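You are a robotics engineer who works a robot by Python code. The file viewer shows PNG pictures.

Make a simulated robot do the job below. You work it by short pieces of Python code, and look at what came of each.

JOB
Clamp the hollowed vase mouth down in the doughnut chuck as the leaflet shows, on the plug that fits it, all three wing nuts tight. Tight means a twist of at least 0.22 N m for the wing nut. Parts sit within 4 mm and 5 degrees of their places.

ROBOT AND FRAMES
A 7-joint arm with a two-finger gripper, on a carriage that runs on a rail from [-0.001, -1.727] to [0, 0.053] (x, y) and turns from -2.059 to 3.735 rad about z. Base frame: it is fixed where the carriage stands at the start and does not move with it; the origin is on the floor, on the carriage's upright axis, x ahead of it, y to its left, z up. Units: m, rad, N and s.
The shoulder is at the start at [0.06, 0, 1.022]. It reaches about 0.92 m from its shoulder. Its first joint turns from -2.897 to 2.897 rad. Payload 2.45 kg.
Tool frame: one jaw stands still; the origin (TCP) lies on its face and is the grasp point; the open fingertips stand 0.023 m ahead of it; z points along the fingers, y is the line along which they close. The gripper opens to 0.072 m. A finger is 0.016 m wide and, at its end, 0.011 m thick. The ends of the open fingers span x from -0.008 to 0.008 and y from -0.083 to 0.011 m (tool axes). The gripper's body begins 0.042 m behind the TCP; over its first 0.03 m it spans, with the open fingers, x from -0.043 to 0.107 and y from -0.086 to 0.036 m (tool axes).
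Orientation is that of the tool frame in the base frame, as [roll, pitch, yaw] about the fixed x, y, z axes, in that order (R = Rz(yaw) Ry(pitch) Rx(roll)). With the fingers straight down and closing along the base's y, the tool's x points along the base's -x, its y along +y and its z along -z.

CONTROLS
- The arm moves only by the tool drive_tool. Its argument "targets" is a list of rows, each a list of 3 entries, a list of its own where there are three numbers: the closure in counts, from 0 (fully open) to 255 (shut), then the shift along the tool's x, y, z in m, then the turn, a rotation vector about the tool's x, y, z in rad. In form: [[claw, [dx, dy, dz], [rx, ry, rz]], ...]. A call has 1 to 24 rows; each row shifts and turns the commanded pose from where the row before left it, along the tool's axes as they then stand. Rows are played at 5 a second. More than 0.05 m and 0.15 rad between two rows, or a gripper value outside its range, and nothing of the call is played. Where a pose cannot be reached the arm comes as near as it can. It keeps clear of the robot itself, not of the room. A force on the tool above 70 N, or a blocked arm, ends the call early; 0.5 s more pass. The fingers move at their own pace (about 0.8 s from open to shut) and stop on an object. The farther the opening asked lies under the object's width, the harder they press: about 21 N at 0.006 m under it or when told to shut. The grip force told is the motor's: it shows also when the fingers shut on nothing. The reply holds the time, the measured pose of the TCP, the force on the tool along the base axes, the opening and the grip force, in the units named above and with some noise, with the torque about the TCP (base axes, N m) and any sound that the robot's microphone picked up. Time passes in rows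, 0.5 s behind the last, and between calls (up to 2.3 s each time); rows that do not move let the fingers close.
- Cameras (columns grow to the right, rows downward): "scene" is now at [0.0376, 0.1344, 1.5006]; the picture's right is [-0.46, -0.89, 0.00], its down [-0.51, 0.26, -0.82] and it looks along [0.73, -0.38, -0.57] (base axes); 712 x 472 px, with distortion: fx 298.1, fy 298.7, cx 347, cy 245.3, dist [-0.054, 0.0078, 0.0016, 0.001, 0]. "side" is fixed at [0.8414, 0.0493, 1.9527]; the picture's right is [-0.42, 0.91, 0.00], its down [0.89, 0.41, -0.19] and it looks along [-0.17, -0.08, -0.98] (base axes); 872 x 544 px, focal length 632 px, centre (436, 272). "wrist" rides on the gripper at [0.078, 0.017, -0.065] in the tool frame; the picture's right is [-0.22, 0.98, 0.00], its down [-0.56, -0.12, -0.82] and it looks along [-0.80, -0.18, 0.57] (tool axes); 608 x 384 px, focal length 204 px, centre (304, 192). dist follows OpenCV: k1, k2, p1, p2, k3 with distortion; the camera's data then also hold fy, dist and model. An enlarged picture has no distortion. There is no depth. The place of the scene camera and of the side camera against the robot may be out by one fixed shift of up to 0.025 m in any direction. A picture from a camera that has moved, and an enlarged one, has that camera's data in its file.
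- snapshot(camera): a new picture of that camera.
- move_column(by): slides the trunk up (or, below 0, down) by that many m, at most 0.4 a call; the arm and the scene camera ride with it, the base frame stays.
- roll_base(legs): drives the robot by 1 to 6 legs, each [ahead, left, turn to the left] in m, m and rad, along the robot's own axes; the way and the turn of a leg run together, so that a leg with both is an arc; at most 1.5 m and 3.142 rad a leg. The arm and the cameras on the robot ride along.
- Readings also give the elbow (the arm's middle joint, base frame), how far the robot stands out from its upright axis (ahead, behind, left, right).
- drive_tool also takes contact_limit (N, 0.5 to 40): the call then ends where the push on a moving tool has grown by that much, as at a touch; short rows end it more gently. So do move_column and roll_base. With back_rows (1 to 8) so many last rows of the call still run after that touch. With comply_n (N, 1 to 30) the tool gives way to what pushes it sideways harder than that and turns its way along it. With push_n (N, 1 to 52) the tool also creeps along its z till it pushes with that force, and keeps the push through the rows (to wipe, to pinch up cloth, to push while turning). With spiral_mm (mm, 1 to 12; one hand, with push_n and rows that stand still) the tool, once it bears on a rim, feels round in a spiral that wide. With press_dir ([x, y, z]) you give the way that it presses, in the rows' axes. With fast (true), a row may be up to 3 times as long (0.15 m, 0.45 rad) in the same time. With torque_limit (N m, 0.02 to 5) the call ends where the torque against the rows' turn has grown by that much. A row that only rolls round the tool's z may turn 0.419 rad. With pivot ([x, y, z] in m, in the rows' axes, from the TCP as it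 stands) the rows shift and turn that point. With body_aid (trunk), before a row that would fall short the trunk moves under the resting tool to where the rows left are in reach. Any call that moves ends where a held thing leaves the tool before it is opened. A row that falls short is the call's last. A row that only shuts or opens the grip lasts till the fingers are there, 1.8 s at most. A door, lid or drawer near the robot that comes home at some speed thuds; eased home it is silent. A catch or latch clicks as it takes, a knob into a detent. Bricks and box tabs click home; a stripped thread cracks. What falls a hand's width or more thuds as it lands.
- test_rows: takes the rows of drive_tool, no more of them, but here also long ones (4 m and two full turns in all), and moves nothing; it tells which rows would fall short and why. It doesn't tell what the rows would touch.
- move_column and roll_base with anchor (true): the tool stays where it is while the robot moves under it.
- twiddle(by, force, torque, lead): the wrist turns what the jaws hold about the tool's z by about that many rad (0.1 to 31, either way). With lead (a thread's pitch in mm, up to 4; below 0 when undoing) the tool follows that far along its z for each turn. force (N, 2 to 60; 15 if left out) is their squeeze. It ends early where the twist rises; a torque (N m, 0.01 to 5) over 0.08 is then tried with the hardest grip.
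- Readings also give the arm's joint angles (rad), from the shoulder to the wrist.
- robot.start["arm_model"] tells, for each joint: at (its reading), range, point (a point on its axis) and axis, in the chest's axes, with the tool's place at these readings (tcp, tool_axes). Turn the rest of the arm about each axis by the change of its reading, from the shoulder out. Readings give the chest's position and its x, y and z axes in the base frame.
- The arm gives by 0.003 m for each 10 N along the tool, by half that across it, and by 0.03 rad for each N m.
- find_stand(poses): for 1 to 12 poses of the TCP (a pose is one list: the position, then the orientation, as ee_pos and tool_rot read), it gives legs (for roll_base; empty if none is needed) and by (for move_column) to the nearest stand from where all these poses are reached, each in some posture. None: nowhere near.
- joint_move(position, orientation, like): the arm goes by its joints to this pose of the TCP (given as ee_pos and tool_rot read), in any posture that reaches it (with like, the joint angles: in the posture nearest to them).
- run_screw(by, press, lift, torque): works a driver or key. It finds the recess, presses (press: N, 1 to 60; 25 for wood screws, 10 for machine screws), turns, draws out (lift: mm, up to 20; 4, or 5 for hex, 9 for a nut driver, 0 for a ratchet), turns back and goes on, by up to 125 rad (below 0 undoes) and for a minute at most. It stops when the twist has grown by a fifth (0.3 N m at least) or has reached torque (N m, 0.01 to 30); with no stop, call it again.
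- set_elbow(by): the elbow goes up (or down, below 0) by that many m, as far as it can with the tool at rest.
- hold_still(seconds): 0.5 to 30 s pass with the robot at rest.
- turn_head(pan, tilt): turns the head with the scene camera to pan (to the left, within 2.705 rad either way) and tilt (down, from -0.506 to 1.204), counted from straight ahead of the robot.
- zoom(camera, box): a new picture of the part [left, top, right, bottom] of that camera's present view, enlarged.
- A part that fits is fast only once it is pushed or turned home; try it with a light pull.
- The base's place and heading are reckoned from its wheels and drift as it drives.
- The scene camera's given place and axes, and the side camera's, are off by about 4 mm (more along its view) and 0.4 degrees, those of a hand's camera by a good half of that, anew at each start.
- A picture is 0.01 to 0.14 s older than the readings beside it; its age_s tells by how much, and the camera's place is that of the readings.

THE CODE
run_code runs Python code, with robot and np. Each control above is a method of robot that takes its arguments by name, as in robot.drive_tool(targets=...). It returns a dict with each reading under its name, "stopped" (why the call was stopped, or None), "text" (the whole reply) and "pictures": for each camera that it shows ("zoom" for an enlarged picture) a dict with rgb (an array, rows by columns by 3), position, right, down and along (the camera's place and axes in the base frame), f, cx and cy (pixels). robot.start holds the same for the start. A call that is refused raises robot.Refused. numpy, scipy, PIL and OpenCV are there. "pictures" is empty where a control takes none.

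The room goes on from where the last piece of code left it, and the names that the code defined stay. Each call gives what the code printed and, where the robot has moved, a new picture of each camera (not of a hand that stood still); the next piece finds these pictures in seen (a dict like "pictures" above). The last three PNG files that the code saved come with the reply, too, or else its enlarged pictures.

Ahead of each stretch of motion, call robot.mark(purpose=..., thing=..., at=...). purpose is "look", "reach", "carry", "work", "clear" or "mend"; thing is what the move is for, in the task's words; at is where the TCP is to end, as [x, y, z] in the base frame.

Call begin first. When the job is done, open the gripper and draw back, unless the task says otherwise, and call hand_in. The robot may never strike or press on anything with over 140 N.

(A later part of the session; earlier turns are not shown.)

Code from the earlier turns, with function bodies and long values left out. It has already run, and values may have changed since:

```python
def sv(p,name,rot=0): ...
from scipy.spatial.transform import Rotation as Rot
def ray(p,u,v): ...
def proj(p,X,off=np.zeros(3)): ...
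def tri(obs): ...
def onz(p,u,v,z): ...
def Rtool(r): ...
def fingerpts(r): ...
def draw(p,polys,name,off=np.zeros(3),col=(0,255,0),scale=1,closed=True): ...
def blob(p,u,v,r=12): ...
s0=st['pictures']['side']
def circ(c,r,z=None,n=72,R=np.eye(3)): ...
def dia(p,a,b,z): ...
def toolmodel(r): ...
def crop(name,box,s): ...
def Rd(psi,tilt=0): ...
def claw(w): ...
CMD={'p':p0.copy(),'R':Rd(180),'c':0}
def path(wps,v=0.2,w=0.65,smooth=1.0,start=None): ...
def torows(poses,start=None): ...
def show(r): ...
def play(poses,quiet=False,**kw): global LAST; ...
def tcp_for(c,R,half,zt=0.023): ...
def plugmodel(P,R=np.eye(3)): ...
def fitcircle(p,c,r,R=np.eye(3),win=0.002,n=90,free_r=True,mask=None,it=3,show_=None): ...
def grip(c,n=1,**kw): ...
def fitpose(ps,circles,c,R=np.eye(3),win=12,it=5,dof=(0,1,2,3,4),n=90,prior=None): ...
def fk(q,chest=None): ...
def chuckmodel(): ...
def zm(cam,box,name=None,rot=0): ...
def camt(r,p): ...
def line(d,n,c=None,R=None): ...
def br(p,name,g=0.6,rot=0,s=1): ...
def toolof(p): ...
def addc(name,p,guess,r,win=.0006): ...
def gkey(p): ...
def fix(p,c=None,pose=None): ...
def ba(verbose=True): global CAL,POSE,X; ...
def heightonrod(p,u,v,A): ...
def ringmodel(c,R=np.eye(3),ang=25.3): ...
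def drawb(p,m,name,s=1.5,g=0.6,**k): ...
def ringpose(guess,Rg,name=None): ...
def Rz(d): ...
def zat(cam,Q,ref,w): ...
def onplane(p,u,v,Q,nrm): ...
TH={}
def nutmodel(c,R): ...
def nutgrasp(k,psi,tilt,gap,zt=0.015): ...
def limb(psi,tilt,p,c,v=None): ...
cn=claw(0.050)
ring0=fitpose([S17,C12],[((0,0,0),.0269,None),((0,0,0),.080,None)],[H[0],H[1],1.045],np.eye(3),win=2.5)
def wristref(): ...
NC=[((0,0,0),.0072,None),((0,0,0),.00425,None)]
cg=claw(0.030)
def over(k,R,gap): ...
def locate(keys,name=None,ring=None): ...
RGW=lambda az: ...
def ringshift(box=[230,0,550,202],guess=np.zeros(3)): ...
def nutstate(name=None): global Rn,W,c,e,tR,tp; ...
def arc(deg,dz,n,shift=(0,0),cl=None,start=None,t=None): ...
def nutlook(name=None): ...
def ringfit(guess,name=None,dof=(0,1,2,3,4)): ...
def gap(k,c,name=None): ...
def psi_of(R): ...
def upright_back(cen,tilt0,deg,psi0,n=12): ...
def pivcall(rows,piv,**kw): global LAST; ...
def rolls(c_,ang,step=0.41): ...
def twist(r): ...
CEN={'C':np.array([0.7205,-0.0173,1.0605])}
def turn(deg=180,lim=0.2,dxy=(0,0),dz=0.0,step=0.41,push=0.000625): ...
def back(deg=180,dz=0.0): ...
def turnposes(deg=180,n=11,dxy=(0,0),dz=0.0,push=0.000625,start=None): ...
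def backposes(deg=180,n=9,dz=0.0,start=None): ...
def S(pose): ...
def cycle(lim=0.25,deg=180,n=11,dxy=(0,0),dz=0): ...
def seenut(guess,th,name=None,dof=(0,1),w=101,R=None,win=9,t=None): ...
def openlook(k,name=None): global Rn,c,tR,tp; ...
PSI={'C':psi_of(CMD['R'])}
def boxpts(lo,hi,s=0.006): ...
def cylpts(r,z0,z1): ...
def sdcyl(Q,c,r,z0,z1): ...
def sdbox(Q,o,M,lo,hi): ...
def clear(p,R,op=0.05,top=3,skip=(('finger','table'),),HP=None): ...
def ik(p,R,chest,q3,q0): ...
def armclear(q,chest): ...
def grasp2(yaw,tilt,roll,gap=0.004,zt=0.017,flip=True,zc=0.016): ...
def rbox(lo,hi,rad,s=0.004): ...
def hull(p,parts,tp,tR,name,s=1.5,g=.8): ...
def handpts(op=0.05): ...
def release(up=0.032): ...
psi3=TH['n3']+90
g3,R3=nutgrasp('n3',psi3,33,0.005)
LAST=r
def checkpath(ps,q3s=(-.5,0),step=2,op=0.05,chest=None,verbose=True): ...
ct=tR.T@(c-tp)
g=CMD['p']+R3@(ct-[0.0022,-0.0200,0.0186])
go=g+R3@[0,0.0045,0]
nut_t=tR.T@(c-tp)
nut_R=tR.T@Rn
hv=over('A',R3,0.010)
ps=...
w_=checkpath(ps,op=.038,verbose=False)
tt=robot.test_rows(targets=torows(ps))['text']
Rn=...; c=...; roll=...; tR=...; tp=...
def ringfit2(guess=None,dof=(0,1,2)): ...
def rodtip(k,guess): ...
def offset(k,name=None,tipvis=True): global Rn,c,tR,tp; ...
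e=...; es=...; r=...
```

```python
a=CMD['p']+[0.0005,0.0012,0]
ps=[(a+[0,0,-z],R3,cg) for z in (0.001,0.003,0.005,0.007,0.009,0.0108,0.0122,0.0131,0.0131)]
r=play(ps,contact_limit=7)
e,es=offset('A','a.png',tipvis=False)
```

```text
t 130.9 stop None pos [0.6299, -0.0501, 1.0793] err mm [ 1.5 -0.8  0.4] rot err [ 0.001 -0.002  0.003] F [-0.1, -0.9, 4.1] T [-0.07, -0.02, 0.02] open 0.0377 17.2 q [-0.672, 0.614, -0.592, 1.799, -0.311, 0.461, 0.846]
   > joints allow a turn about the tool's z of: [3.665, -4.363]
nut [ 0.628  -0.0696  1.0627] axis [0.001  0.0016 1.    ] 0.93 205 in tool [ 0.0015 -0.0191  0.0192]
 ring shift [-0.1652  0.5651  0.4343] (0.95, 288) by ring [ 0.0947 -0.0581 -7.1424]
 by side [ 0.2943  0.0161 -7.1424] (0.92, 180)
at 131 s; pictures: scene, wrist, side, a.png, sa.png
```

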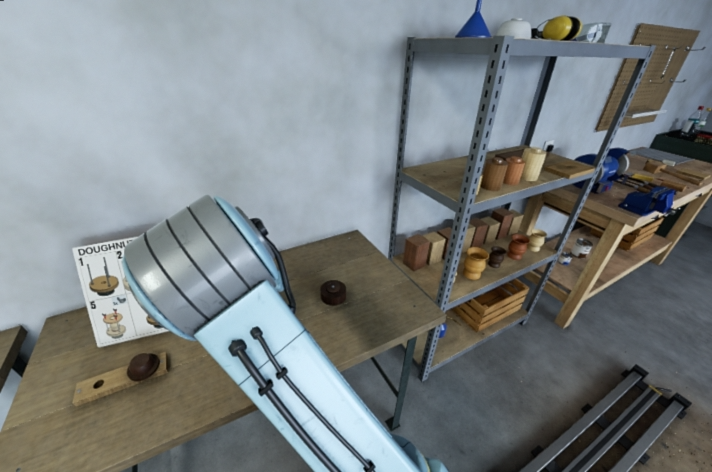

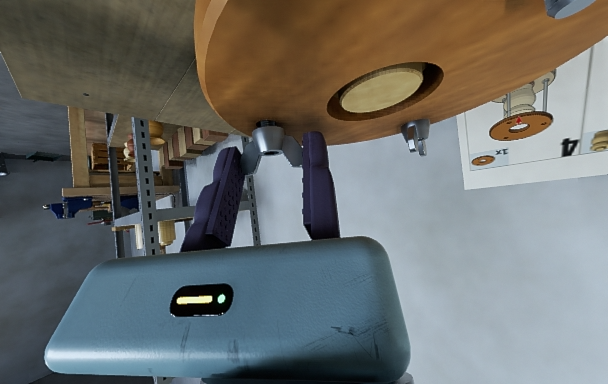

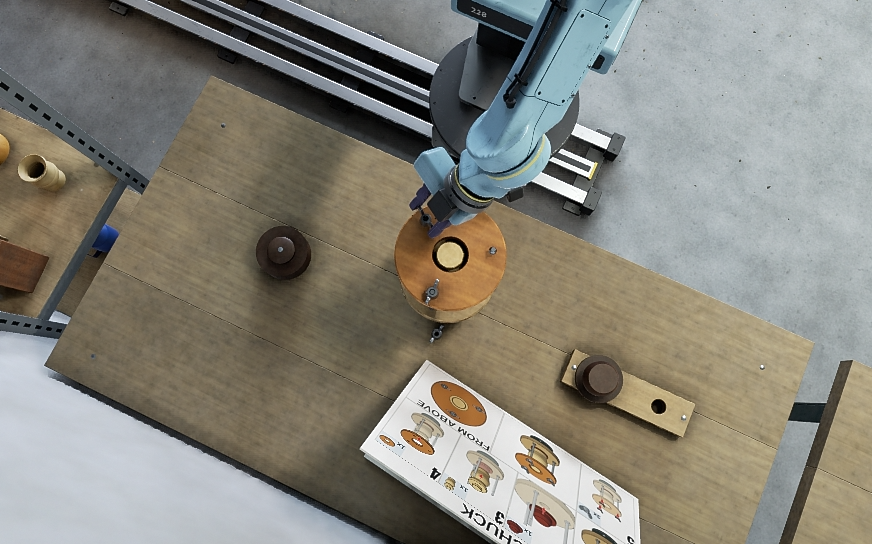

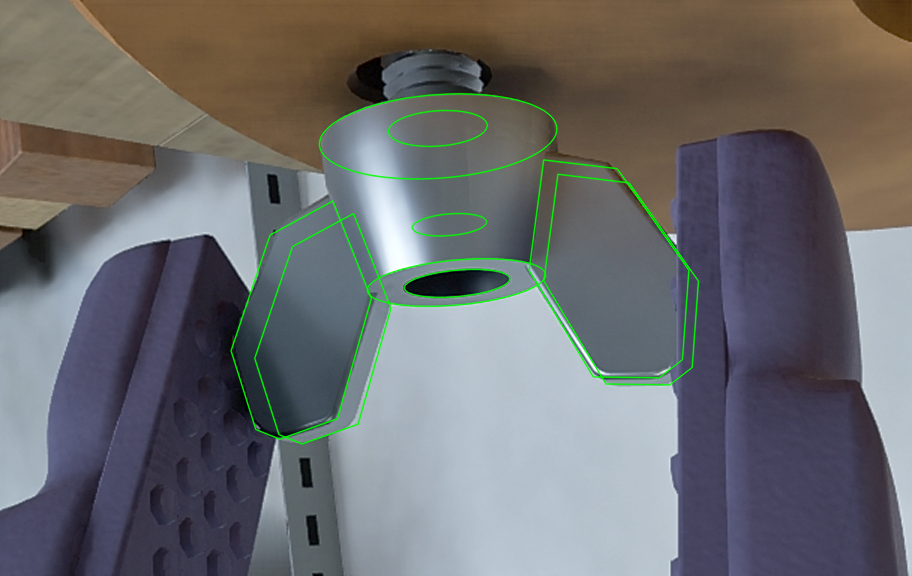

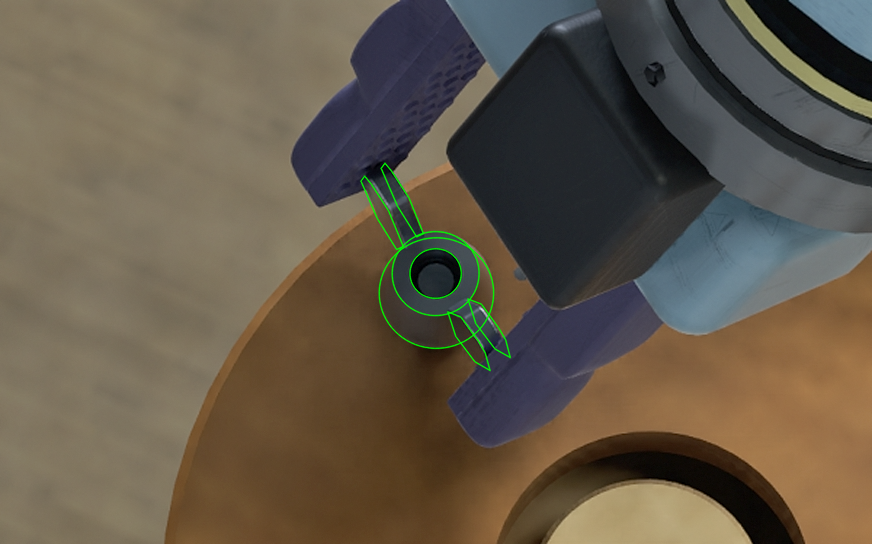

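```python
nut_t=tR.T@(c-tp);nut_R=tR.T@Rn
cc=CMD['p']+CMD['R']@nut_t;print('cmd nut centre',cc,cc-X['A'])
ps=arc(70,0.0002,10,shift=(0.0003,0));print(checkpath(ps,op=.038,verbose=False,step=1),clear(*ps[-1][:2],op=.038,top=5))
robot.mark(purpose='work',thing='second wing nut',at=[round(float(a),4) for a in ps[-1][0]])
r=play(ps,torque_limit=0.25)
if not r['stopped']:
    cc=CMD['p']+CMD['R']@nut_t;F=np.array(r['wrist_force'])
    CEN['A']=np.array([cc[0]+0.00015*F[0],cc[1]+0.00015*F[1],1.0630])
    r=play(upright_back(CEN['A'],33,180,psi_of(CMD['R']),n=14),fast=True)
    g_=openlook('A','a.png')
```

```text
cmd nut centre [ 0.626  -0.0704  1.0619] [-0.0021 -0.0002  0.0046]
9.8 [(9.8, 'finger', 'ring'), (13.4, 'finger', 'rods'), (18.7, 'finger', 'vase'), (28.3, 'cam', 'nuts'), (30.1, 'cam', 'ring')]
t 133.3 stop None pos [0.6461, -0.0661, 1.0782] err mm [-0.8 -0.7 -0.5] rot err [0.001 0.003 0.002] F [-4.2, -0.7, 2.8] T [0.04, 0.17, 0.03] open 0.0381 17.0 q [-0.674, 0.986, -0.888, 1.239, -0.305, 1.55, 1.292]
   > joints allow a turn about the tool's z of: [3.142, -4.712]
t 137.6 stop None pos [0.6056, -0.065, 1.0787] err mm [ 4.   0.2 -2.9] rot err [0.001 0.005 0.003] F [-0.3, 0.8, -0.5] T [0.01, 0.04, 0.01] open 0.0496 0.1 q [0.079, 0.614, 0.281, 1.583, -0.503, 1.143, -1.412]
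   > joints allow a turn about the tool's z of: [6.283, -1.92]
nut [ 0.6269 -0.0696  1.0608] axis [0. 0. 1.] 0.93 206 in tool [-0.0002 -0.0232  0.0175]
  gap mm 4.69 ring [ 0.6568 -0.016   1.0442] tilt [-0.0012 -0.0014] (0.96, 161) nut-ring xy err [ 0.1881 -0.229 ]
at 138 s; pictures: scene, wrist, side, a.png
```

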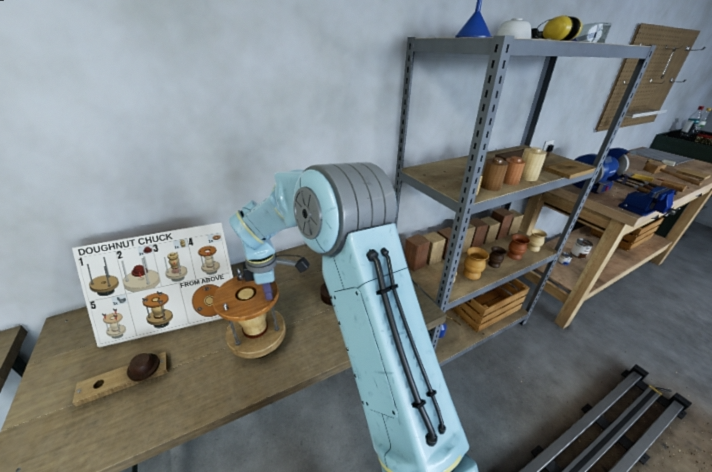

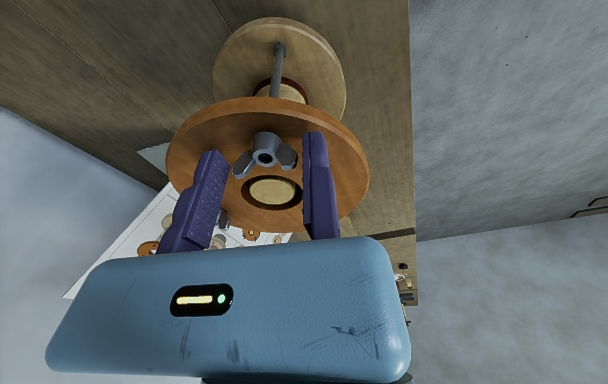

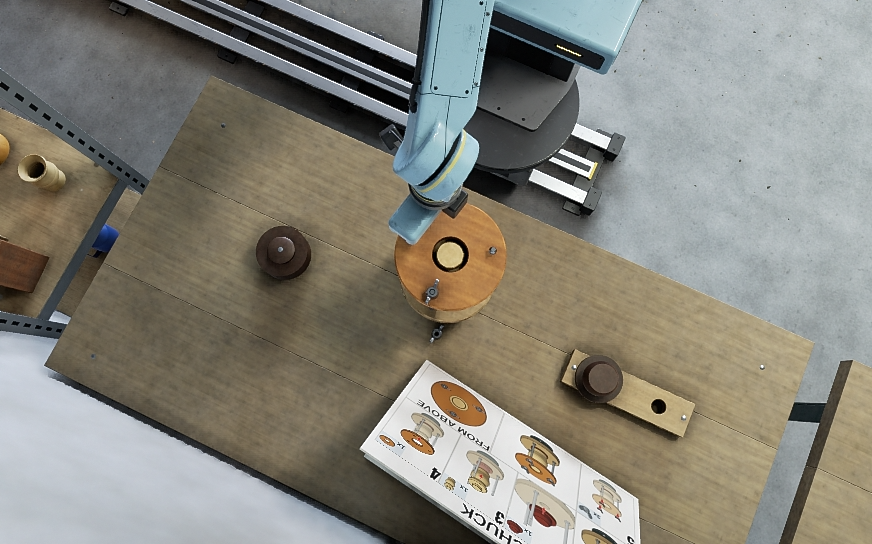

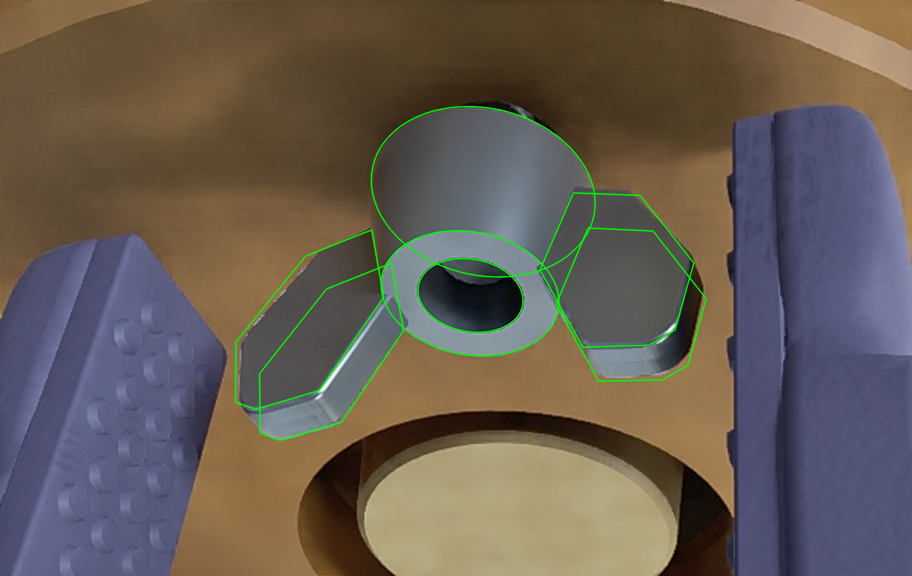

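```python
def rundown(k,g0,first_dxy=(0,0),stop=0.00075):
    r=play(turnposes(dz=-0.0008,push=0.0012,dxy=first_dxy),fast=True,torque_limit=0.25);print('   twist',twist(r))
    g=openlook(k,'a.png');exp=g0-0.000625
    while not r['stopped'] and abs(g-exp)<0.0004 and (g+exp)/2>stop:
        ct=tR.T@(c-tp);dxy=np.clip(0.3*(tR@[ct[0],0,0])[:2]+0.00005*np.array(r['wrist_force'][:2]),-.0005,.0005)
        r=cycle(dxy=dxy);exp=0.6*exp+0.4*g-0.000625
        g=openlook(k,'a.png')
    print('gap',g,'expected',exp);return g
g_=rundown('A',g_,(-0.0007,0))
```

```text
t 140.7 stop None pos [0.6455, -0.0748, 1.0791] err mm [ 1.9 -0.3 -2.1] rot err [ 0.002  0.    -0.003] F [-5.7, 0.1, -0.6] T [0.03, -0.04, 0.06] open 0.0378 20.9 q [-0.386, 0.745, -0.518, 1.407, 0.031, 1.288, 1.225]
   > joints allow a turn about the tool's z of: [3.142, -4.887]
   twist 0.038
nut [ 0.6277 -0.0715  1.0613] axis [0. 0. 1.] 0.89 208 in tool [-0.0007 -0.0191  0.0176]
  gap mm 3.91 ring [ 0.6578 -0.018   1.0454] tilt [-0.      0.0005] (0.91, 178) nut-ring xy err [-0.0868 -0.093 ]
t 146.7 stop None pos [0.6456, -0.0744, 1.0786] err mm [ 2.3  0.3 -2. ] rot err [ 0.003  0.001 -0.007] F [-0.4, 3.7, 0.2] T [0.07, -0.06, -0.03] open 0.0378 16.9 q [-0.379, 0.742, -0.506, 1.408, 0.024, 1.283, 1.236]
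   > joints allow a turn about the tool's z of: [3.142, -4.887]
   twist 0.037
nut [ 0.6278 -0.0711  1.0596] axis [0. 0. 1.] 0.92 208 in tool [-0.0012 -0.0191  0.0177]
  gap mm 3.2 ring [ 0.658  -0.0175  1.0444] tilt [-0.0029  0.0016] (0.92, 179) nut-ring xy err [-0.1031 -0.1804]
t 152.3 stop None pos [0.6464, -0.0727, 1.0754] err mm [ 3.2  2.2 -4.5] rot err [ 0.004  0.003 -0.009] F [-2.2, 3.5, -0.3] T [0.01, 0.04, -0.06] open 0.0378 21.0 q [-0.375, 0.744, -0.497, 1.408, 0.023, 1.279, 1.243]
   > joints allow a turn about the tool's z of: [3.142, -4.887]
   twist -0.004
nut [ 0.6285 -0.071   1.0587] axis [0. 0. 1.] 0.93 209 in tool [-0.0022 -0.0191  0.0171]
  gap mm 2.57 ring [ 0.6586 -0.0173  1.0442] tilt [-0.0007 -0.0022] (0.88, 184) nut-ring xy err [-0.047  -0.2609]
t 158.7 stop None pos [0.6458, -0.0738, 1.0784] err mm [ 2.9  1.6 -0.9] rot err [ 0.004  0.002 -0.006] F [3.4, 7.4, 4.4] T [0.08, 0.06, -0.08] open 0.0378 17.0 q [-0.372, 0.74, -0.492, 1.407, 0.016, 1.281, 1.243]
   > joints allow a turn about the tool's z of: [3.142, -4.887]
   twist 0.073
nut [ 0.6279 -0.0707  1.0582] axis [0. 0. 1.] 0.92 210 in tool [-0.0021 -0.0191  0.0186]
  gap mm 1.87 ring [ 0.6579 -0.017   1.0442] tilt [0.0011 0.0016] (0.89, 185) nut-ring xy err [ 0.0875 -0.2996]
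t 164.7 stop None pos [0.6469, -0.0735, 1.0757] err mm [ 4.   2.1 -3. ] rot err [ 0.012 -0.002 -0.003] F [-0.3, 7.5, 0.3] T [0.03, -0.06, -0.06] open 0.0378 20.5 q [-0.367, 0.74, -0.483, 1.414, 0.024, 1.267, 1.243]
   > joints allow a turn about the tool's z of: [3.142, -4.887]
   twist 0.078
nut [ 0.6274 -0.0703  1.0581] axis [0. 0. 1.] 0.87 207 in tool [-0.0021 -0.0192  0.0165]
  gap mm 1.36 ring [ 0.6574 -0.0166  1.0449] tilt [ 0.0001 -0.0026] (0.87, 189) nut-ring xy err [ 0.0212 -0.3028]
t 170.7 stop None pos [0.6456, -0.0732, 1.0747] err mm [ 2.8  2.6 -3.4] rot err [ 0.004 -0.001 -0.016] F [-0.7, 5.9, 0.1] T [0.07, -0.13, -0.12] open 0.0378 17.1 q [-0.37, 0.744, -0.487, 1.414, 0.019, 1.269, 1.258]
   > joints allow a turn about the tool's z of: [3.142, -4.887]
   twist -0.014
nut [ 0.629  -0.0714  1.0579] axis [0. 0. 1.] 0.88 210 in tool [-0.002  -0.0192  0.0161]
  gap mm 0.77 ring [ 0.6591 -0.0179  1.045 ] tilt [0.0007 0.0019] (0.9, 187) nut-ring xy err [-0.0833 -0.1138]
gap 0.0007707463765309498 expected 0.0007174956343071682
at 171 s; pictures: scene, wrist, side, a.png
```

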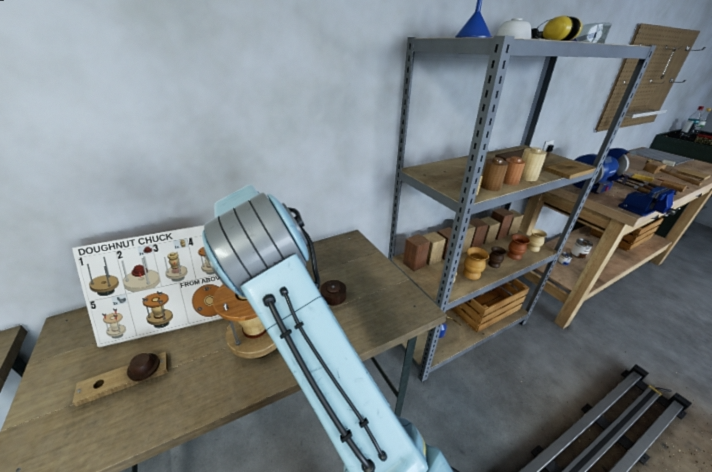

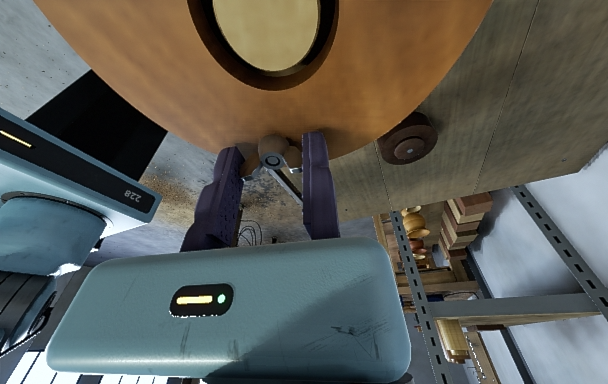

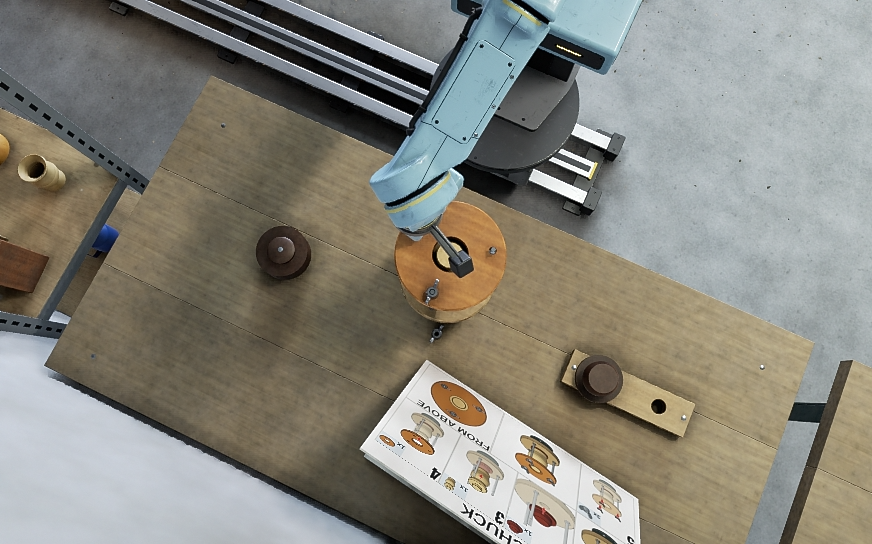

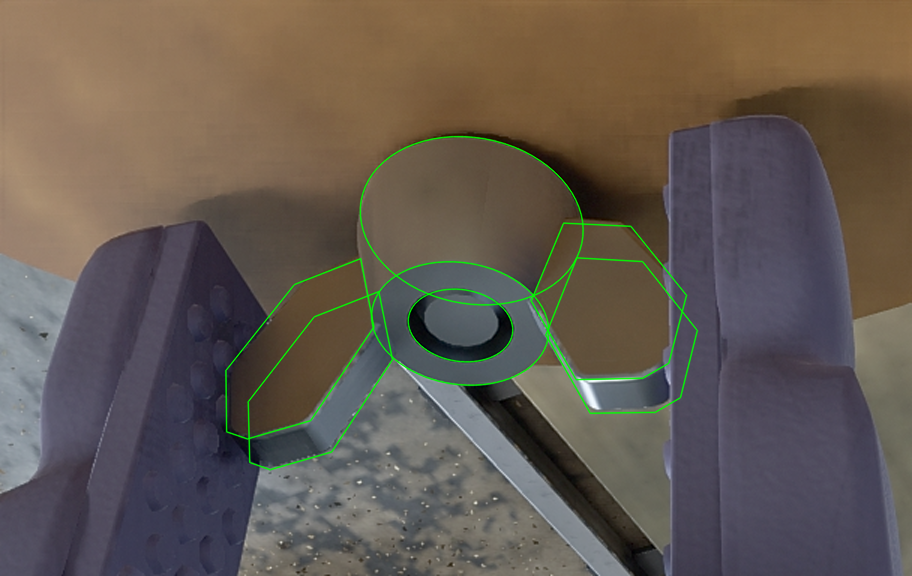

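```python
r=cycle(dxy=(0.0002,0.0012),dz=-0.0008);g_=openlook('A','a.png')
PSI['A']=psi_of(Rtool(r));NUTS='AC';print(PSI)
ps=release()
robot.mark(purpose='clear',thing='second wing nut',at=[round(float(a),4) for a in ps[-1][0]])
if not r['stopped']:
    r=play(ps)
    g2,R2=grasp2(-3,56,8)
    robot.mark(purpose='reach',thing='third wing nut',at=[round(float(a),4) for a in g2])
    r=roll(0.168)
    o=ringfit2();print('ring shift',(o[0]-ring0[0])*1000,o[2:]);print(toolof(wristref())[0]-CMD['p'],r['chest axes'])
    Sn=zat('side',X['n2'],s0,72);print(fitcircle(Sn,X['n2'],.0072,win=.0006))
```

```text
t 177.1 stop None pos [0.6455, -0.073, 1.0746] err mm [ 2.5  1.6 -3.6] rot err [ 0.007 -0.003 -0.01 ] F [1.4, 6.8, -0.2] T [0.1, -0.06, -0.09] open 0.0378 20.1 q [-0.367, 0.74, -0.48, 1.419, 0.023, 1.258, 1.257]
   > joints allow a turn about the tool's z of: [3.142, -4.887]
   twist 0.042
nut [ 0.6273 -0.0701  1.0574] axis [0. 0. 1.] 0.86 210 in tool [-0.0022 -0.0191  0.0166]
  gap mm 0.03 ring [ 0.6574 -0.0164  1.0453] tilt [0.001  0.0006] (0.91, 186) nut-ring xy err [ 0.0001 -0.2828]
{'C': np.float64(89.70228521544534), 'A': np.float64(77.11938921314706)}
t 179.4 stop None pos [0.6515, -0.0765, 1.1053] err mm [ 3.1 -0.7 -4.9] rot err [ 0.002  0.    -0.006] F [-0.1, 0.0, 0.3] T [-0.01, 0.01, -0.02] open 0.0495 0.1 q [-0.36, 0.723, -0.49, 1.346, -0.038, 1.368, 1.234]
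   > joints allow a turn about the tool's z of: [3.142, -4.887]
moved [-0.0011  0.1723  0.0001] [0.    0.171 0.001] [-0.0015  0.001   0.0028] [0.0012, 0.0485, 1.1027]
t 181.2 stop None pos [0.6515, 0.0945, 1.1063] err mm [ 3.7 -1.4 -3.9] rot err [ 0.002  0.    -0.007] F [0.2, -0.6, -0.4] T [-0.01, 0.03, -0.02] open 0.0495 0.0 q [-0.36, 0.723, -0.49, 1.346, -0.04, 1.37, 1.234]
ring shift [-0.8021 -0.5318  0.0784] (0.93, 175)
[ 0.0037 -0.0007 -0.0038] [[1.0, -0.0036, 0.0], [0.0036, 1.0, 0.0], [0.0, 0.0, 1.0]]
(array([0.7546, 0.007 , 0.8517]), np.float64(0.00718), np.float64(0.9))
at 181 s; pictures: scene, wrist, side, a.png
```

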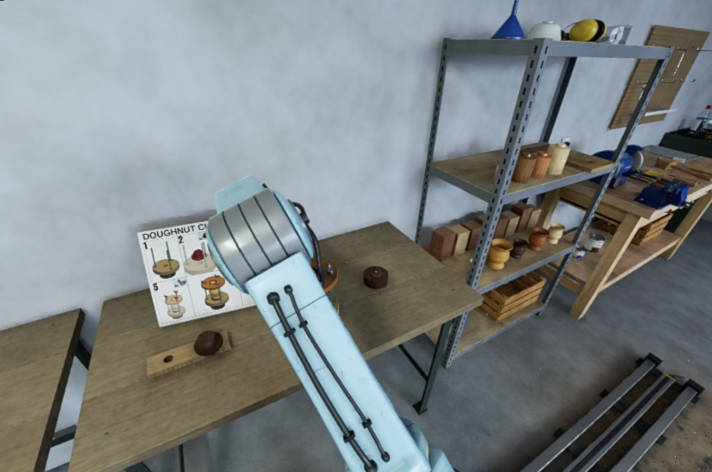

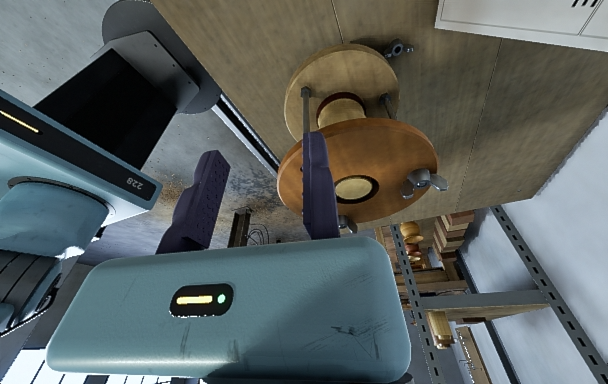

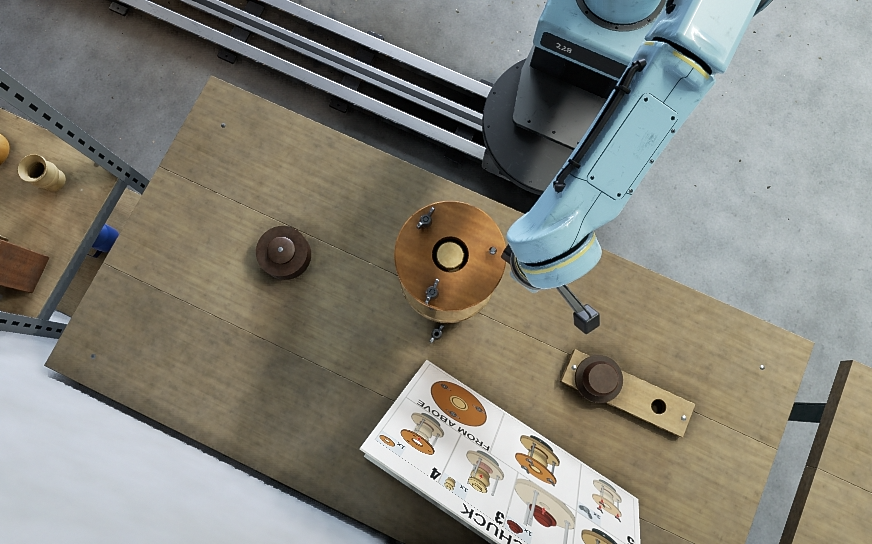

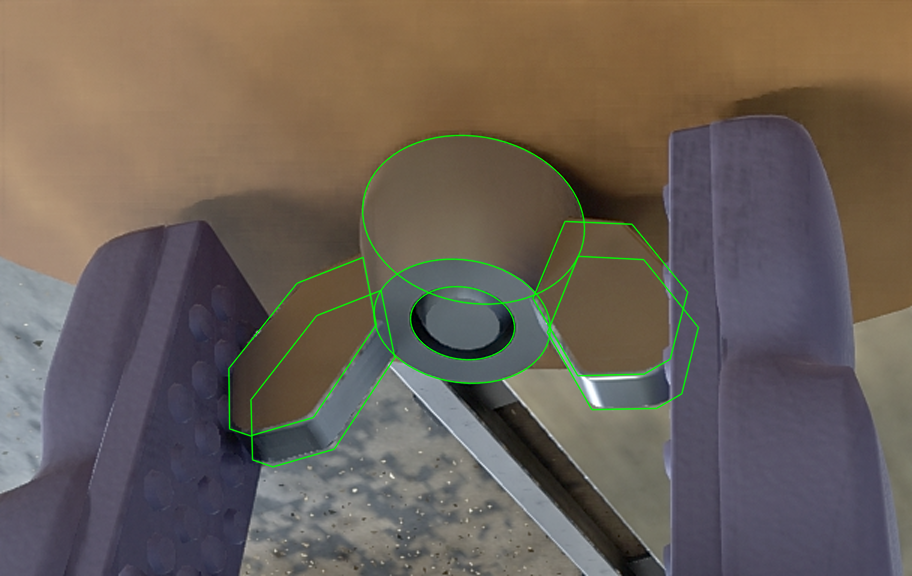

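```python
CMD['p']=np.array([0.6522,0.0953,1.1072]);CMD['R']=Rz(-0.3)@CMD['R']
c47=claw(0.047)
def Rn2(psi,tilt,roll): return Rd(psi)@Rot.from_euler('x',roll,degrees=True).as_matrix()@Rot.from_euler('y',tilt,degrees=True).as_matrix()
psi2=TH['n2']+270-3
HP=handpts(0.047);sh=np.array([.061,.0485,1.1027])
print(g2,clear(g2,R2,HP=HP,top=5),np.linalg.norm(g2-R2[:,2]*.1816-sh))
for d in ([-.001,.01,.003],[-.003,.02,.008],[-.004,.03,.012],[-.010,.05,.025],[-.02,.08,.05],[-.03,.10,.10]):
    p_=g2+d;print(d,clear(p_,R2,HP=HP,top=4),round(np.linalg.norm(p_-R2[:,2]*.1816-sh),3))
pre2=g2+[-.010,.05,.025]
wps=[(np.array([0.69,0.135,1.07]),Rn2(170,20,3),c47),(g2+[-.028,.105,.105],Rn2(psi2,50,8),c47),(g2+[-.02,.08,.05],R2,c47,0.09),(pre2,R2,c47,0.06)]
ps=path(wps,v=0.15,w=1.2);print(len(ps))
print(checkpath(ps,q3s=(-.6,0,.5),op=.047))
print(robot.test_rows(targets=torows(ps[(len(ps)-1)%2::2]+[(g2,R2,c47)]))['text'])
for q3 in(-.8,-.4,0,.4): 
    q,e=ik(g2,R2,np.array(LAST['chest position']),q3,[0,1.4,q3,.6,-1.5,1.6,-1]);print(q,e,armclear(q,LAST['chest position']))
```

```text
[0.7343 0.0267 0.8619] [(8.4, 'body', 'plate'), (8.9, 'body', 'leaflet'), (8.9, 'finger', 'plate'), (9.0, 'box', 'table'), (11.5, 'finger', 'foot')] 0.7211330668682644
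[-0.001, 0.01, 0.003] [(10.8, 'finger', 'plate'), (12.0, 'box', 'table'), (12.5, 'body', 'leaflet'), (15.6, 'finger', 'foot')] 0.721
[-0.003, 0.02, 0.008] [(10.9, 'finger', 'plate'), (17.0, 'box', 'table'), (18.0, 'body', 'leaflet'), (20.7, 'finger', 'leaflet')] 0.721
[-0.004, 0.03, 0.012] [(12.1, 'finger', 'plate'), (21.0, 'box', 'table'), (22.1, 'body', 'leaflet'), (24.8, 'finger', 'leaflet')] 0.721
[-0.01, 0.05, 0.025] [(9.9, 'finger', 'plate'), (29.0, 'cam', 'ring'), (34.0, 'box', 'table'), (36.3, 'body', 'leaflet')] 0.718
[-0.02, 0.08, 0.05] [(28.2, 'finger', 'plate'), (46.6, 'cam', 'ring'), (56.5, 'flange', 'rack'), (59.0, 'box', 'table')] 0.713
[-0.03, 0.1, 0.1] [(61.7, 'finger', 'plate'), (66.0, 'cam', 'ring'), (81.9, 'box', 'rack'), (85.4, 'finger', 'vase')] 0.705
23
[0.6527 0.0958 1.1067] (43.6, 'finger', 'ring') [(180.5, 'wrist', 'rods'), (180.6, 'wrist', 'rods'), (180.3, 'wrist', 'rods')] q4 1.34 e 0.0
[0.6605 0.104  1.0991] (44.2, 'finger', 'ring') [(175.7, 'wrist', 'ring'), (176.4, 'wrist', 'rods'), (176.2, 'wrist', 'rods')] q4 1.25 e 0.0
[0.6715 0.1156 1.0882] (31.1, 'finger', 'ring') [(164.7, 'wrist', 'nuts'), (166.6, 'wrist', 'ring'), (167.3, 'wrist', 'ring')] q4 1.09 e 0.0
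[0.6826 0.1272 1.0773] (15.2, 'finger', 'ring') [(158.8, 'wrist', 'ring'), (160.4, 'wrist', 'ring'), (160.9, 'fore0.04', 'nuts')] q4 0.89 e 0.0
[0.6915 0.1343 1.0588] (10.4, 'finger', 'ring') [(151.9, 'fore0.04', 'ring'), (150.4, 'fore0.06', 'ring'), (142.7, 'fore0.14', 'rods')] q4 0.64 e 0.0
[0.6968 0.1336 1.0271] (19.3, 'finger', 'ring') [(135.7, 'fore0.10', 'ring'), (129.9, 'fore0.12', 'ring'), (118.7, 'fore0.14', 'ring')] q4 0.46 e 0.0
[0.7019 0.1326 0.9948] (55.6, 'finger', 'ring') [(141.4, 'wrist', 'leaflet'), (131.9, 'fore0.12', 'ring'), (114.0, 'fore0.14', 'ring')] q4 0.6 e 0.0
[0.7069 0.1286 0.9625] (58.7, 'cam', 'ring') [(113.2, 'wrist', 'rack'), (113.1, 'wrist', 'rack'), (108.9, 'fore0.14', 'ring')] q4 0.8 e 0.0
[0.7117 0.1149 0.9302] (37.3, 'finger', 'plate') [(71.0, 'wrist', 'rack'), (71.0, 'wrist', 'rack'), (70.9, 'wrist', 'rack')] q4 0.76 e 0.0
[0.7169 0.0988 0.9056] (21.9, 'finger', 'plate') [(41.9, 'wrist', 'rack'), (41.7, 'wrist', 'rack'), (41.8, 'wrist', 'rack')] q4 0.69 e 0.0
[0.7226 0.0819 0.8912] (10.1, 'finger', 'plate') [(31.4, 'wrist', 'rack'), (31.0, 'wrist', 'rack'), (31.2, 'wrist', 'rack')] q4 0.65 e 0.0
[0.7243 0.0767 0.8869] (9.9, 'finger', 'plate') [(29.3, 'wrist', 'rack'), (28.8, 'wrist', 'rack'), (29.0, 'wrist', 'rack')] q4 0.64 e 0.0
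9.9
every row is in reach
[-0.373   1.5846 -0.8     0.5927 -0.6118  1.6793 -1.5282] 2.1604870670266507e-10 [(43.4, 'wrist', 'rack'), (47.9, 'wrist', 'table')]
[-0.285   1.5243 -0.4     0.5928 -1.045   1.7328 -1.4237] 2.8027580256662077e-11 [(42.4, 'wrist', 'rack'), (47.8, 'wrist', 'table')]
[-0.1815  1.5033  0.      0.5928 -1.4937  1.8494 -1.3777] 1.7820189768258388e-11 [(32.1, 'fore0.16', 'ring'), (32.3, 'fore0.14', 'ring')]
[-0.078   1.5242  0.4     0.5929 -1.9641  2.0162 -1.4032] 2.705768942234954e-10 [(11.0, 'fore0.18', 'ring'), (11.6, 'fore0.16', 'ring')]
at 181 s; pictures: scene, wrist, side
```

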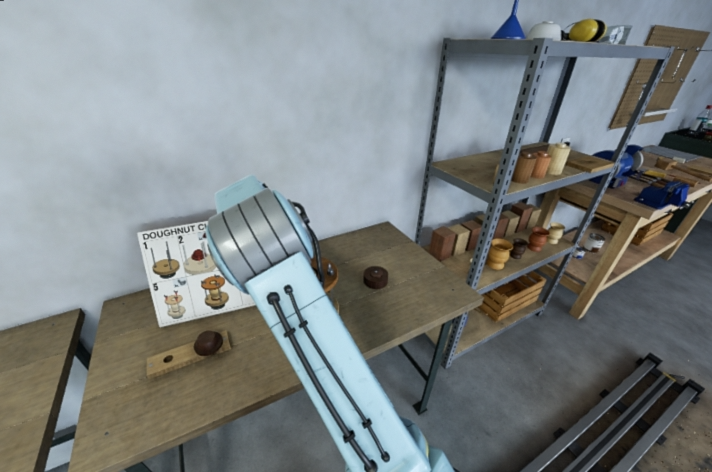

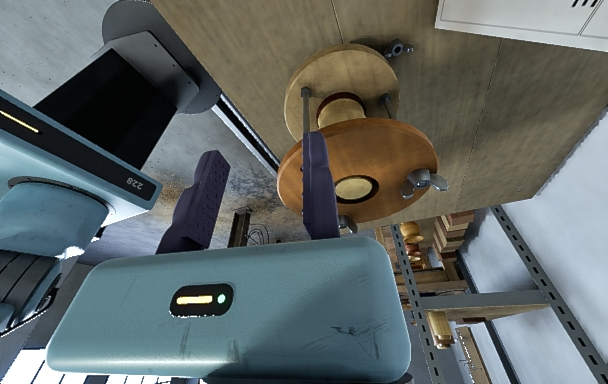

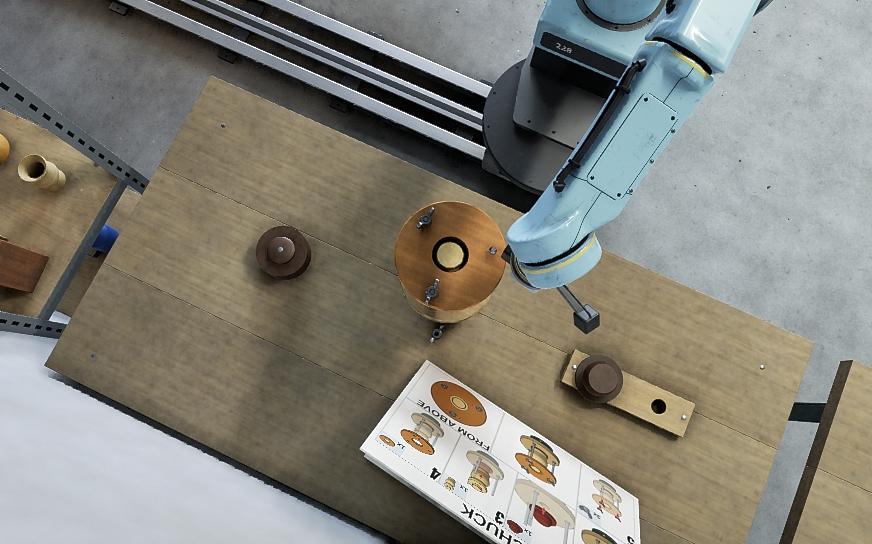

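```python
pre2=g2+[-.016,.08,.048]
wps=[(np.array([0.675,0.157,1.075]),Rn2(170,16,3),c47),(g2+[-.028,.115,.11],Rn2(psi2,50,8),c47),(pre2,R2,c47,0.09)]
ps=path(wps,v=0.15,w=1.1);w_=checkpath(ps,q3s=(-.6,0,.5),op=.047,verbose=False);print(len(ps),w_)
if w_>20:
    r=play(ps,fast=True);print(armclear(r['joint angles'],r['chest position']))
    c,_,tp,tR,W,inl=seenut(X['n2'],TH['n2'],'a.png',dof=(0,1,2))
    print('true tool - CMD',tp-(c-X['n2'])-CMD['p'],Rot.from_matrix(tR@CMD['R'].T).as_rotvec())
```

```text
22 29.0
t 185.8 stop None pos [0.7171, 0.1075, 0.9092] err mm [-1.2  0.8 -0.7] rot err [0.002 0.004 0.006] F [-0.3, 1.1, 0.3] T [0.02, -0.01, -0.03] open 0.0467 0.1 q [-0.361, 1.414, -0.213, 0.66, -1.269, 1.908, -1.426]
   > joints allow a turn about the tool's z of: [4.538, -1.571]
[(45.1, 'wrist', 'rack'), (75.0, 'fore0.00', 'rack')]
nut [0.7542 0.0075 0.8511] axis [0. 0. 1.] 0.92 204 in tool [-0.0043 -0.051   0.1105]
true tool - CMD [-0.0007  0.0012 -0.0004] [-0.0009  0.0051  0.007 ]
at 186 s; pictures: scene, wrist, side, a.png
```

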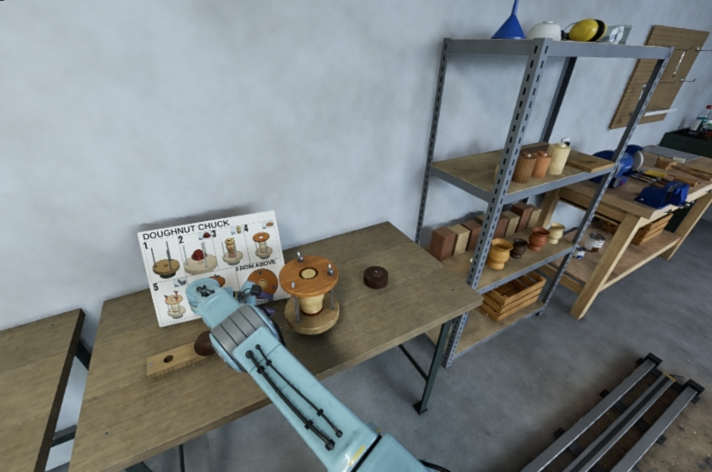

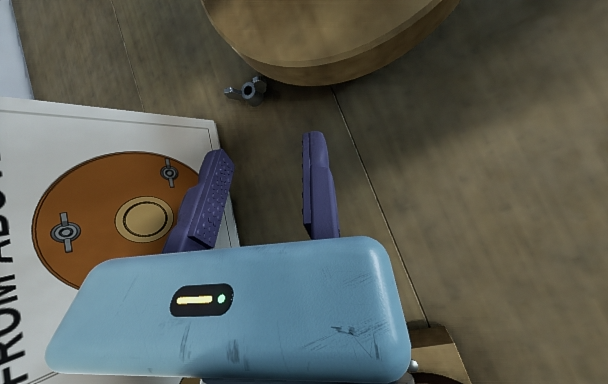

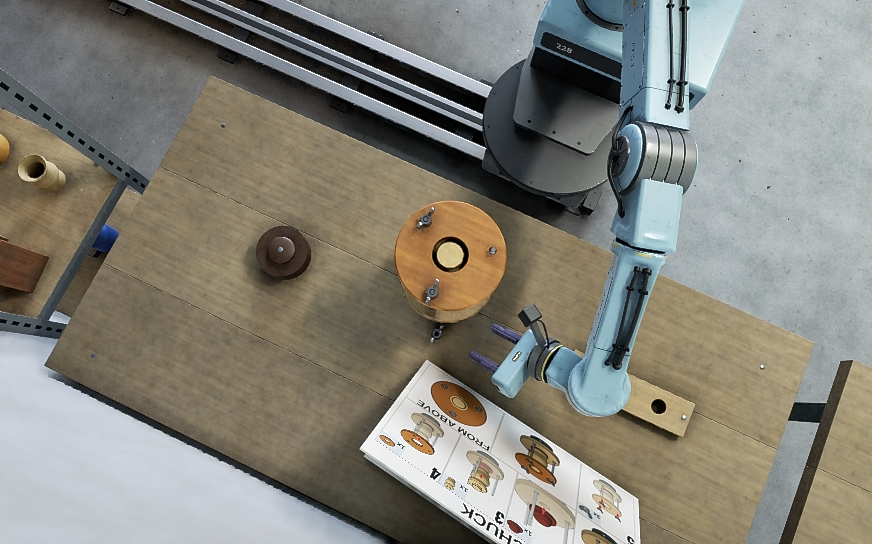

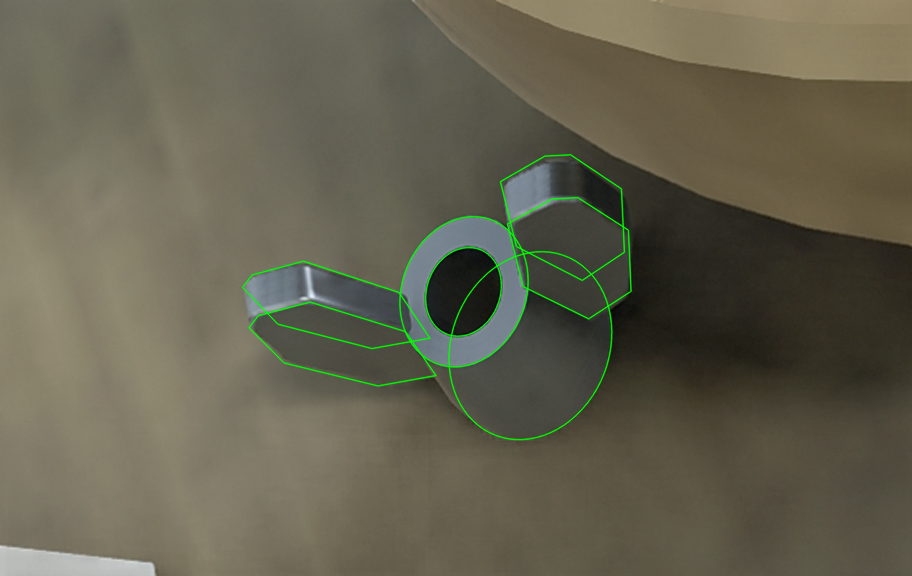

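```python
bias=np.array([-0.0007,0.0012,-0.0004])
m2=g2-R2[:,2]*0.016+[-0.001,0.004,0]
ps=path([(g2+[-.005,.05,.026]-bias,R2,c47),(m2-bias,R2,c47,0.04)],v=0.06,smooth=0.7)
w_=checkpath(ps,q3s=(-.2,),op=.047,verbose=False,step=1);tt=robot.test_rows(targets=torows(ps))['text'];print(w_,tt)
if w_>9 and tt.startswith('every'):
    r=play(ps);print(armclear(r['joint angles'],r['chest position']))
    c,_,tp,tR,W,inl=seenut(X['n2'],TH['n2'],'a.png',dof=(0,1,2))
    bias=tp-(c-X['n2'])-CMD['p'];print('true tool - CMD',bias)
    if np.linalg.norm(bias)<0.004 and inl>.7:
        a=CMD['p'].copy();e_=g2-bias;mid=e_-R2[:,2]*0.011
        r=play([((a+mid)/2,R2,c47),(mid,R2,c47),(e_-R2[:,2]*0.007,R2,c47),(e_-R2[:,2]*0.003,R2,c47),(e_,R2,c47)],contact_limit=5)
        c,_,tp,tR,W,inl=seenut(X['n2'],TH['n2'],'a.png',dof=(0,1,2),w=140)
        print('wanted',R2.T@(X['n2']-g2),clear(tp-(c-X['n2']),tR,op=.047,top=4))
```

```text
9.7 every row is in reach
t 188.2 stop None pos [0.7338, 0.0429, 0.8702] err mm [-2.2  0.3 -0.9] rot err [0.002 0.003 0.007] F [-0.1, -0.6, -0.7] T [-0.01, 0.0, 0.01] open 0.0467 0.0 q [-0.262, 1.506, -0.218, 0.569, -1.257, 1.824, -1.429]
   > joints allow a turn about the tool's z of: [4.538, -1.571]
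[(34.3, 'wrist', 'rack'), (57.2, 'wrist', 'table')]
nut [0.7529 0.0068 0.8513] axis [0. 0. 1.] 0.85 206 in tool [-0.0016 -0.0249  0.0387]
true tool - CMD [-0.0012  0.0014 -0.0001]
t 189.7 stop None pos [0.7352, 0.0257, 0.8616] err mm [-0.3  0.4 -0.4] rot err [0.002 0.003 0.006] F [0.8, 0.0, 0.6] T [0.0, 0.0, -0.02] open 0.0467 0.1 q [-0.239, 1.515, -0.215, 0.579, -1.251, 1.784, -1.407]
   > joints allow a turn about the tool's z of: [4.538, -1.571]
nut [0.7544 0.0087 0.8509] axis [0. 0. 1.] 0.95 177 in tool [-0.0024 -0.0217  0.0203]
wanted [-0.0033 -0.0226  0.0192] [(8.3, 'body', 'leaflet'), (9.2, 'box', 'table'), (9.4, 'body', 'plate'), (9.5, 'finger', 'plate')]
at 190 s; pictures: scene, wrist, side, a.png
```

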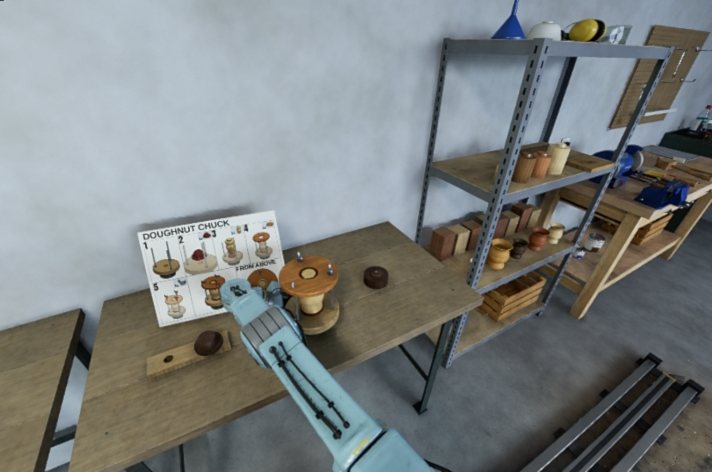

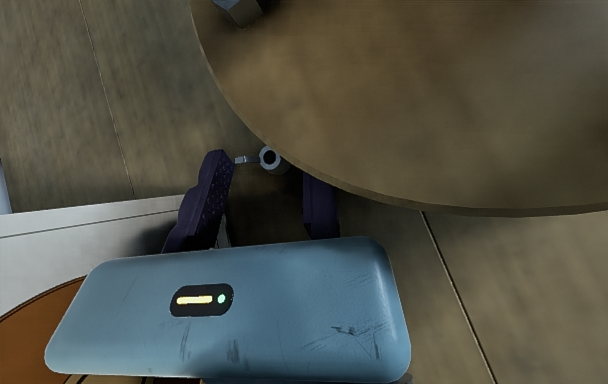

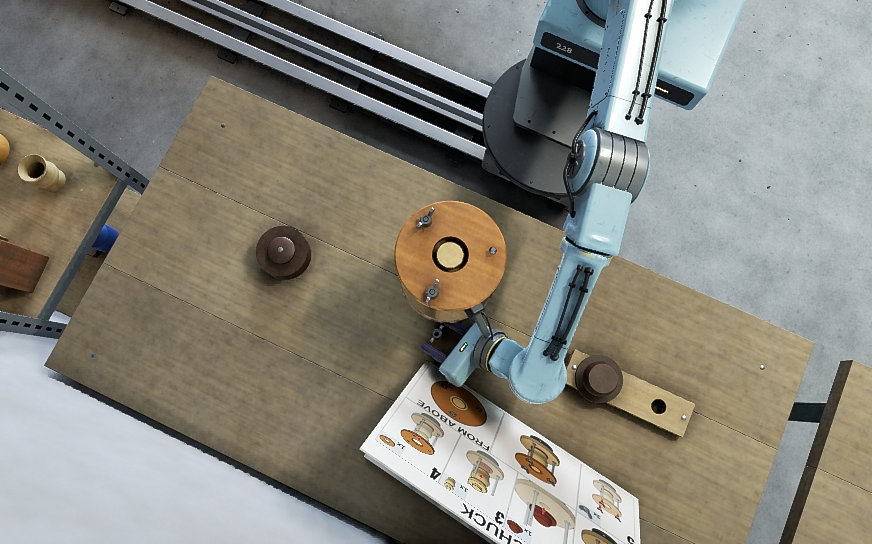

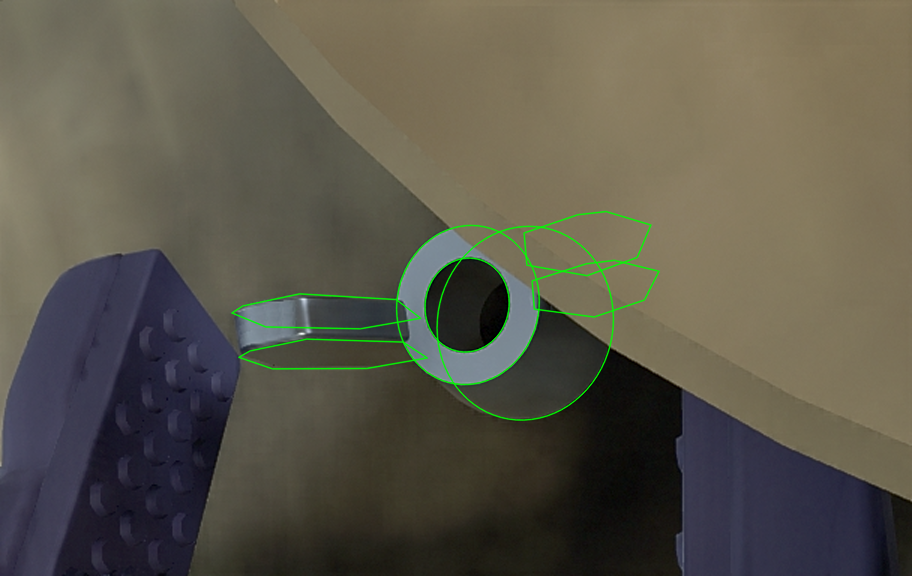

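```python
tips=[tR.T@(c+Rz(TH['n2'])@[s_*.0194,0,.0035]-tp) for s_ in(1,-1)];print(tips)
ymax=max(t[1] for t in tips);zmax=max(t[2] for t in tips)
d=np.array([0.0005,ymax+0.0012,np.clip(zmax-0.0175,0,0.0025)]);print(d)
print(clear(tp-(c-X['n2'])+tR@d,tR,op=.04,top=4))
g=CMD['p']+R2@d
r=play([(g,R2,c47),(g,R2,claw(.043)),(g,R2,cg)])
c,Rn,tp,tR,W,inl=seenut(c,TH['n2'],'a.png',dof=(0,1,2),w=140)
Sn=zat('side',X['n2'],s0,100);o=fitpose(Sn,NC,X['n2'],Rz(TH['n2']),win=10,dof=(0,1));print(o[0],o[2:]);drawb(Sn,nutmodel(o[0],o[1]),'b.png',s=1,g=.5)
```

```text
[array([-0.0022, -0.0414,  0.0191]), array([ 0.0031, -0.003 ,  0.0175])]
[ 0.0005 -0.0018  0.0016]
[(6.7, 'body', 'leaflet'), (8.6, 'body', 'plate'), (8.9, 'box', 'table'), (9.4, 'finger', 'plate')]
t 190.9 stop None pos [0.7353, 0.0229, 0.8606] err mm [-1.6 -0.4 -1.2] rot err [0.002 0.003 0.007] F [0.2, -0.7, -0.1] T [0.02, 0.0, 0.0] open 0.0372 20.8 q [-0.236, 1.517, -0.216, 0.574, -1.251, 1.782, -1.412]
   > mean force: [0.23, -0.14, 0.1]
   > joints allow a turn about the tool's z of: [4.538, -1.571]
nut [0.7528 0.0063 0.8512] axis [0. 0. 1.] 0.88 135 in tool [-0.0029 -0.0186  0.018 ]
[0.7528 0.0069 0.8517] (0.92, 180)
at 191 s; pictures: scene, wrist, side, a.png, b.png
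```

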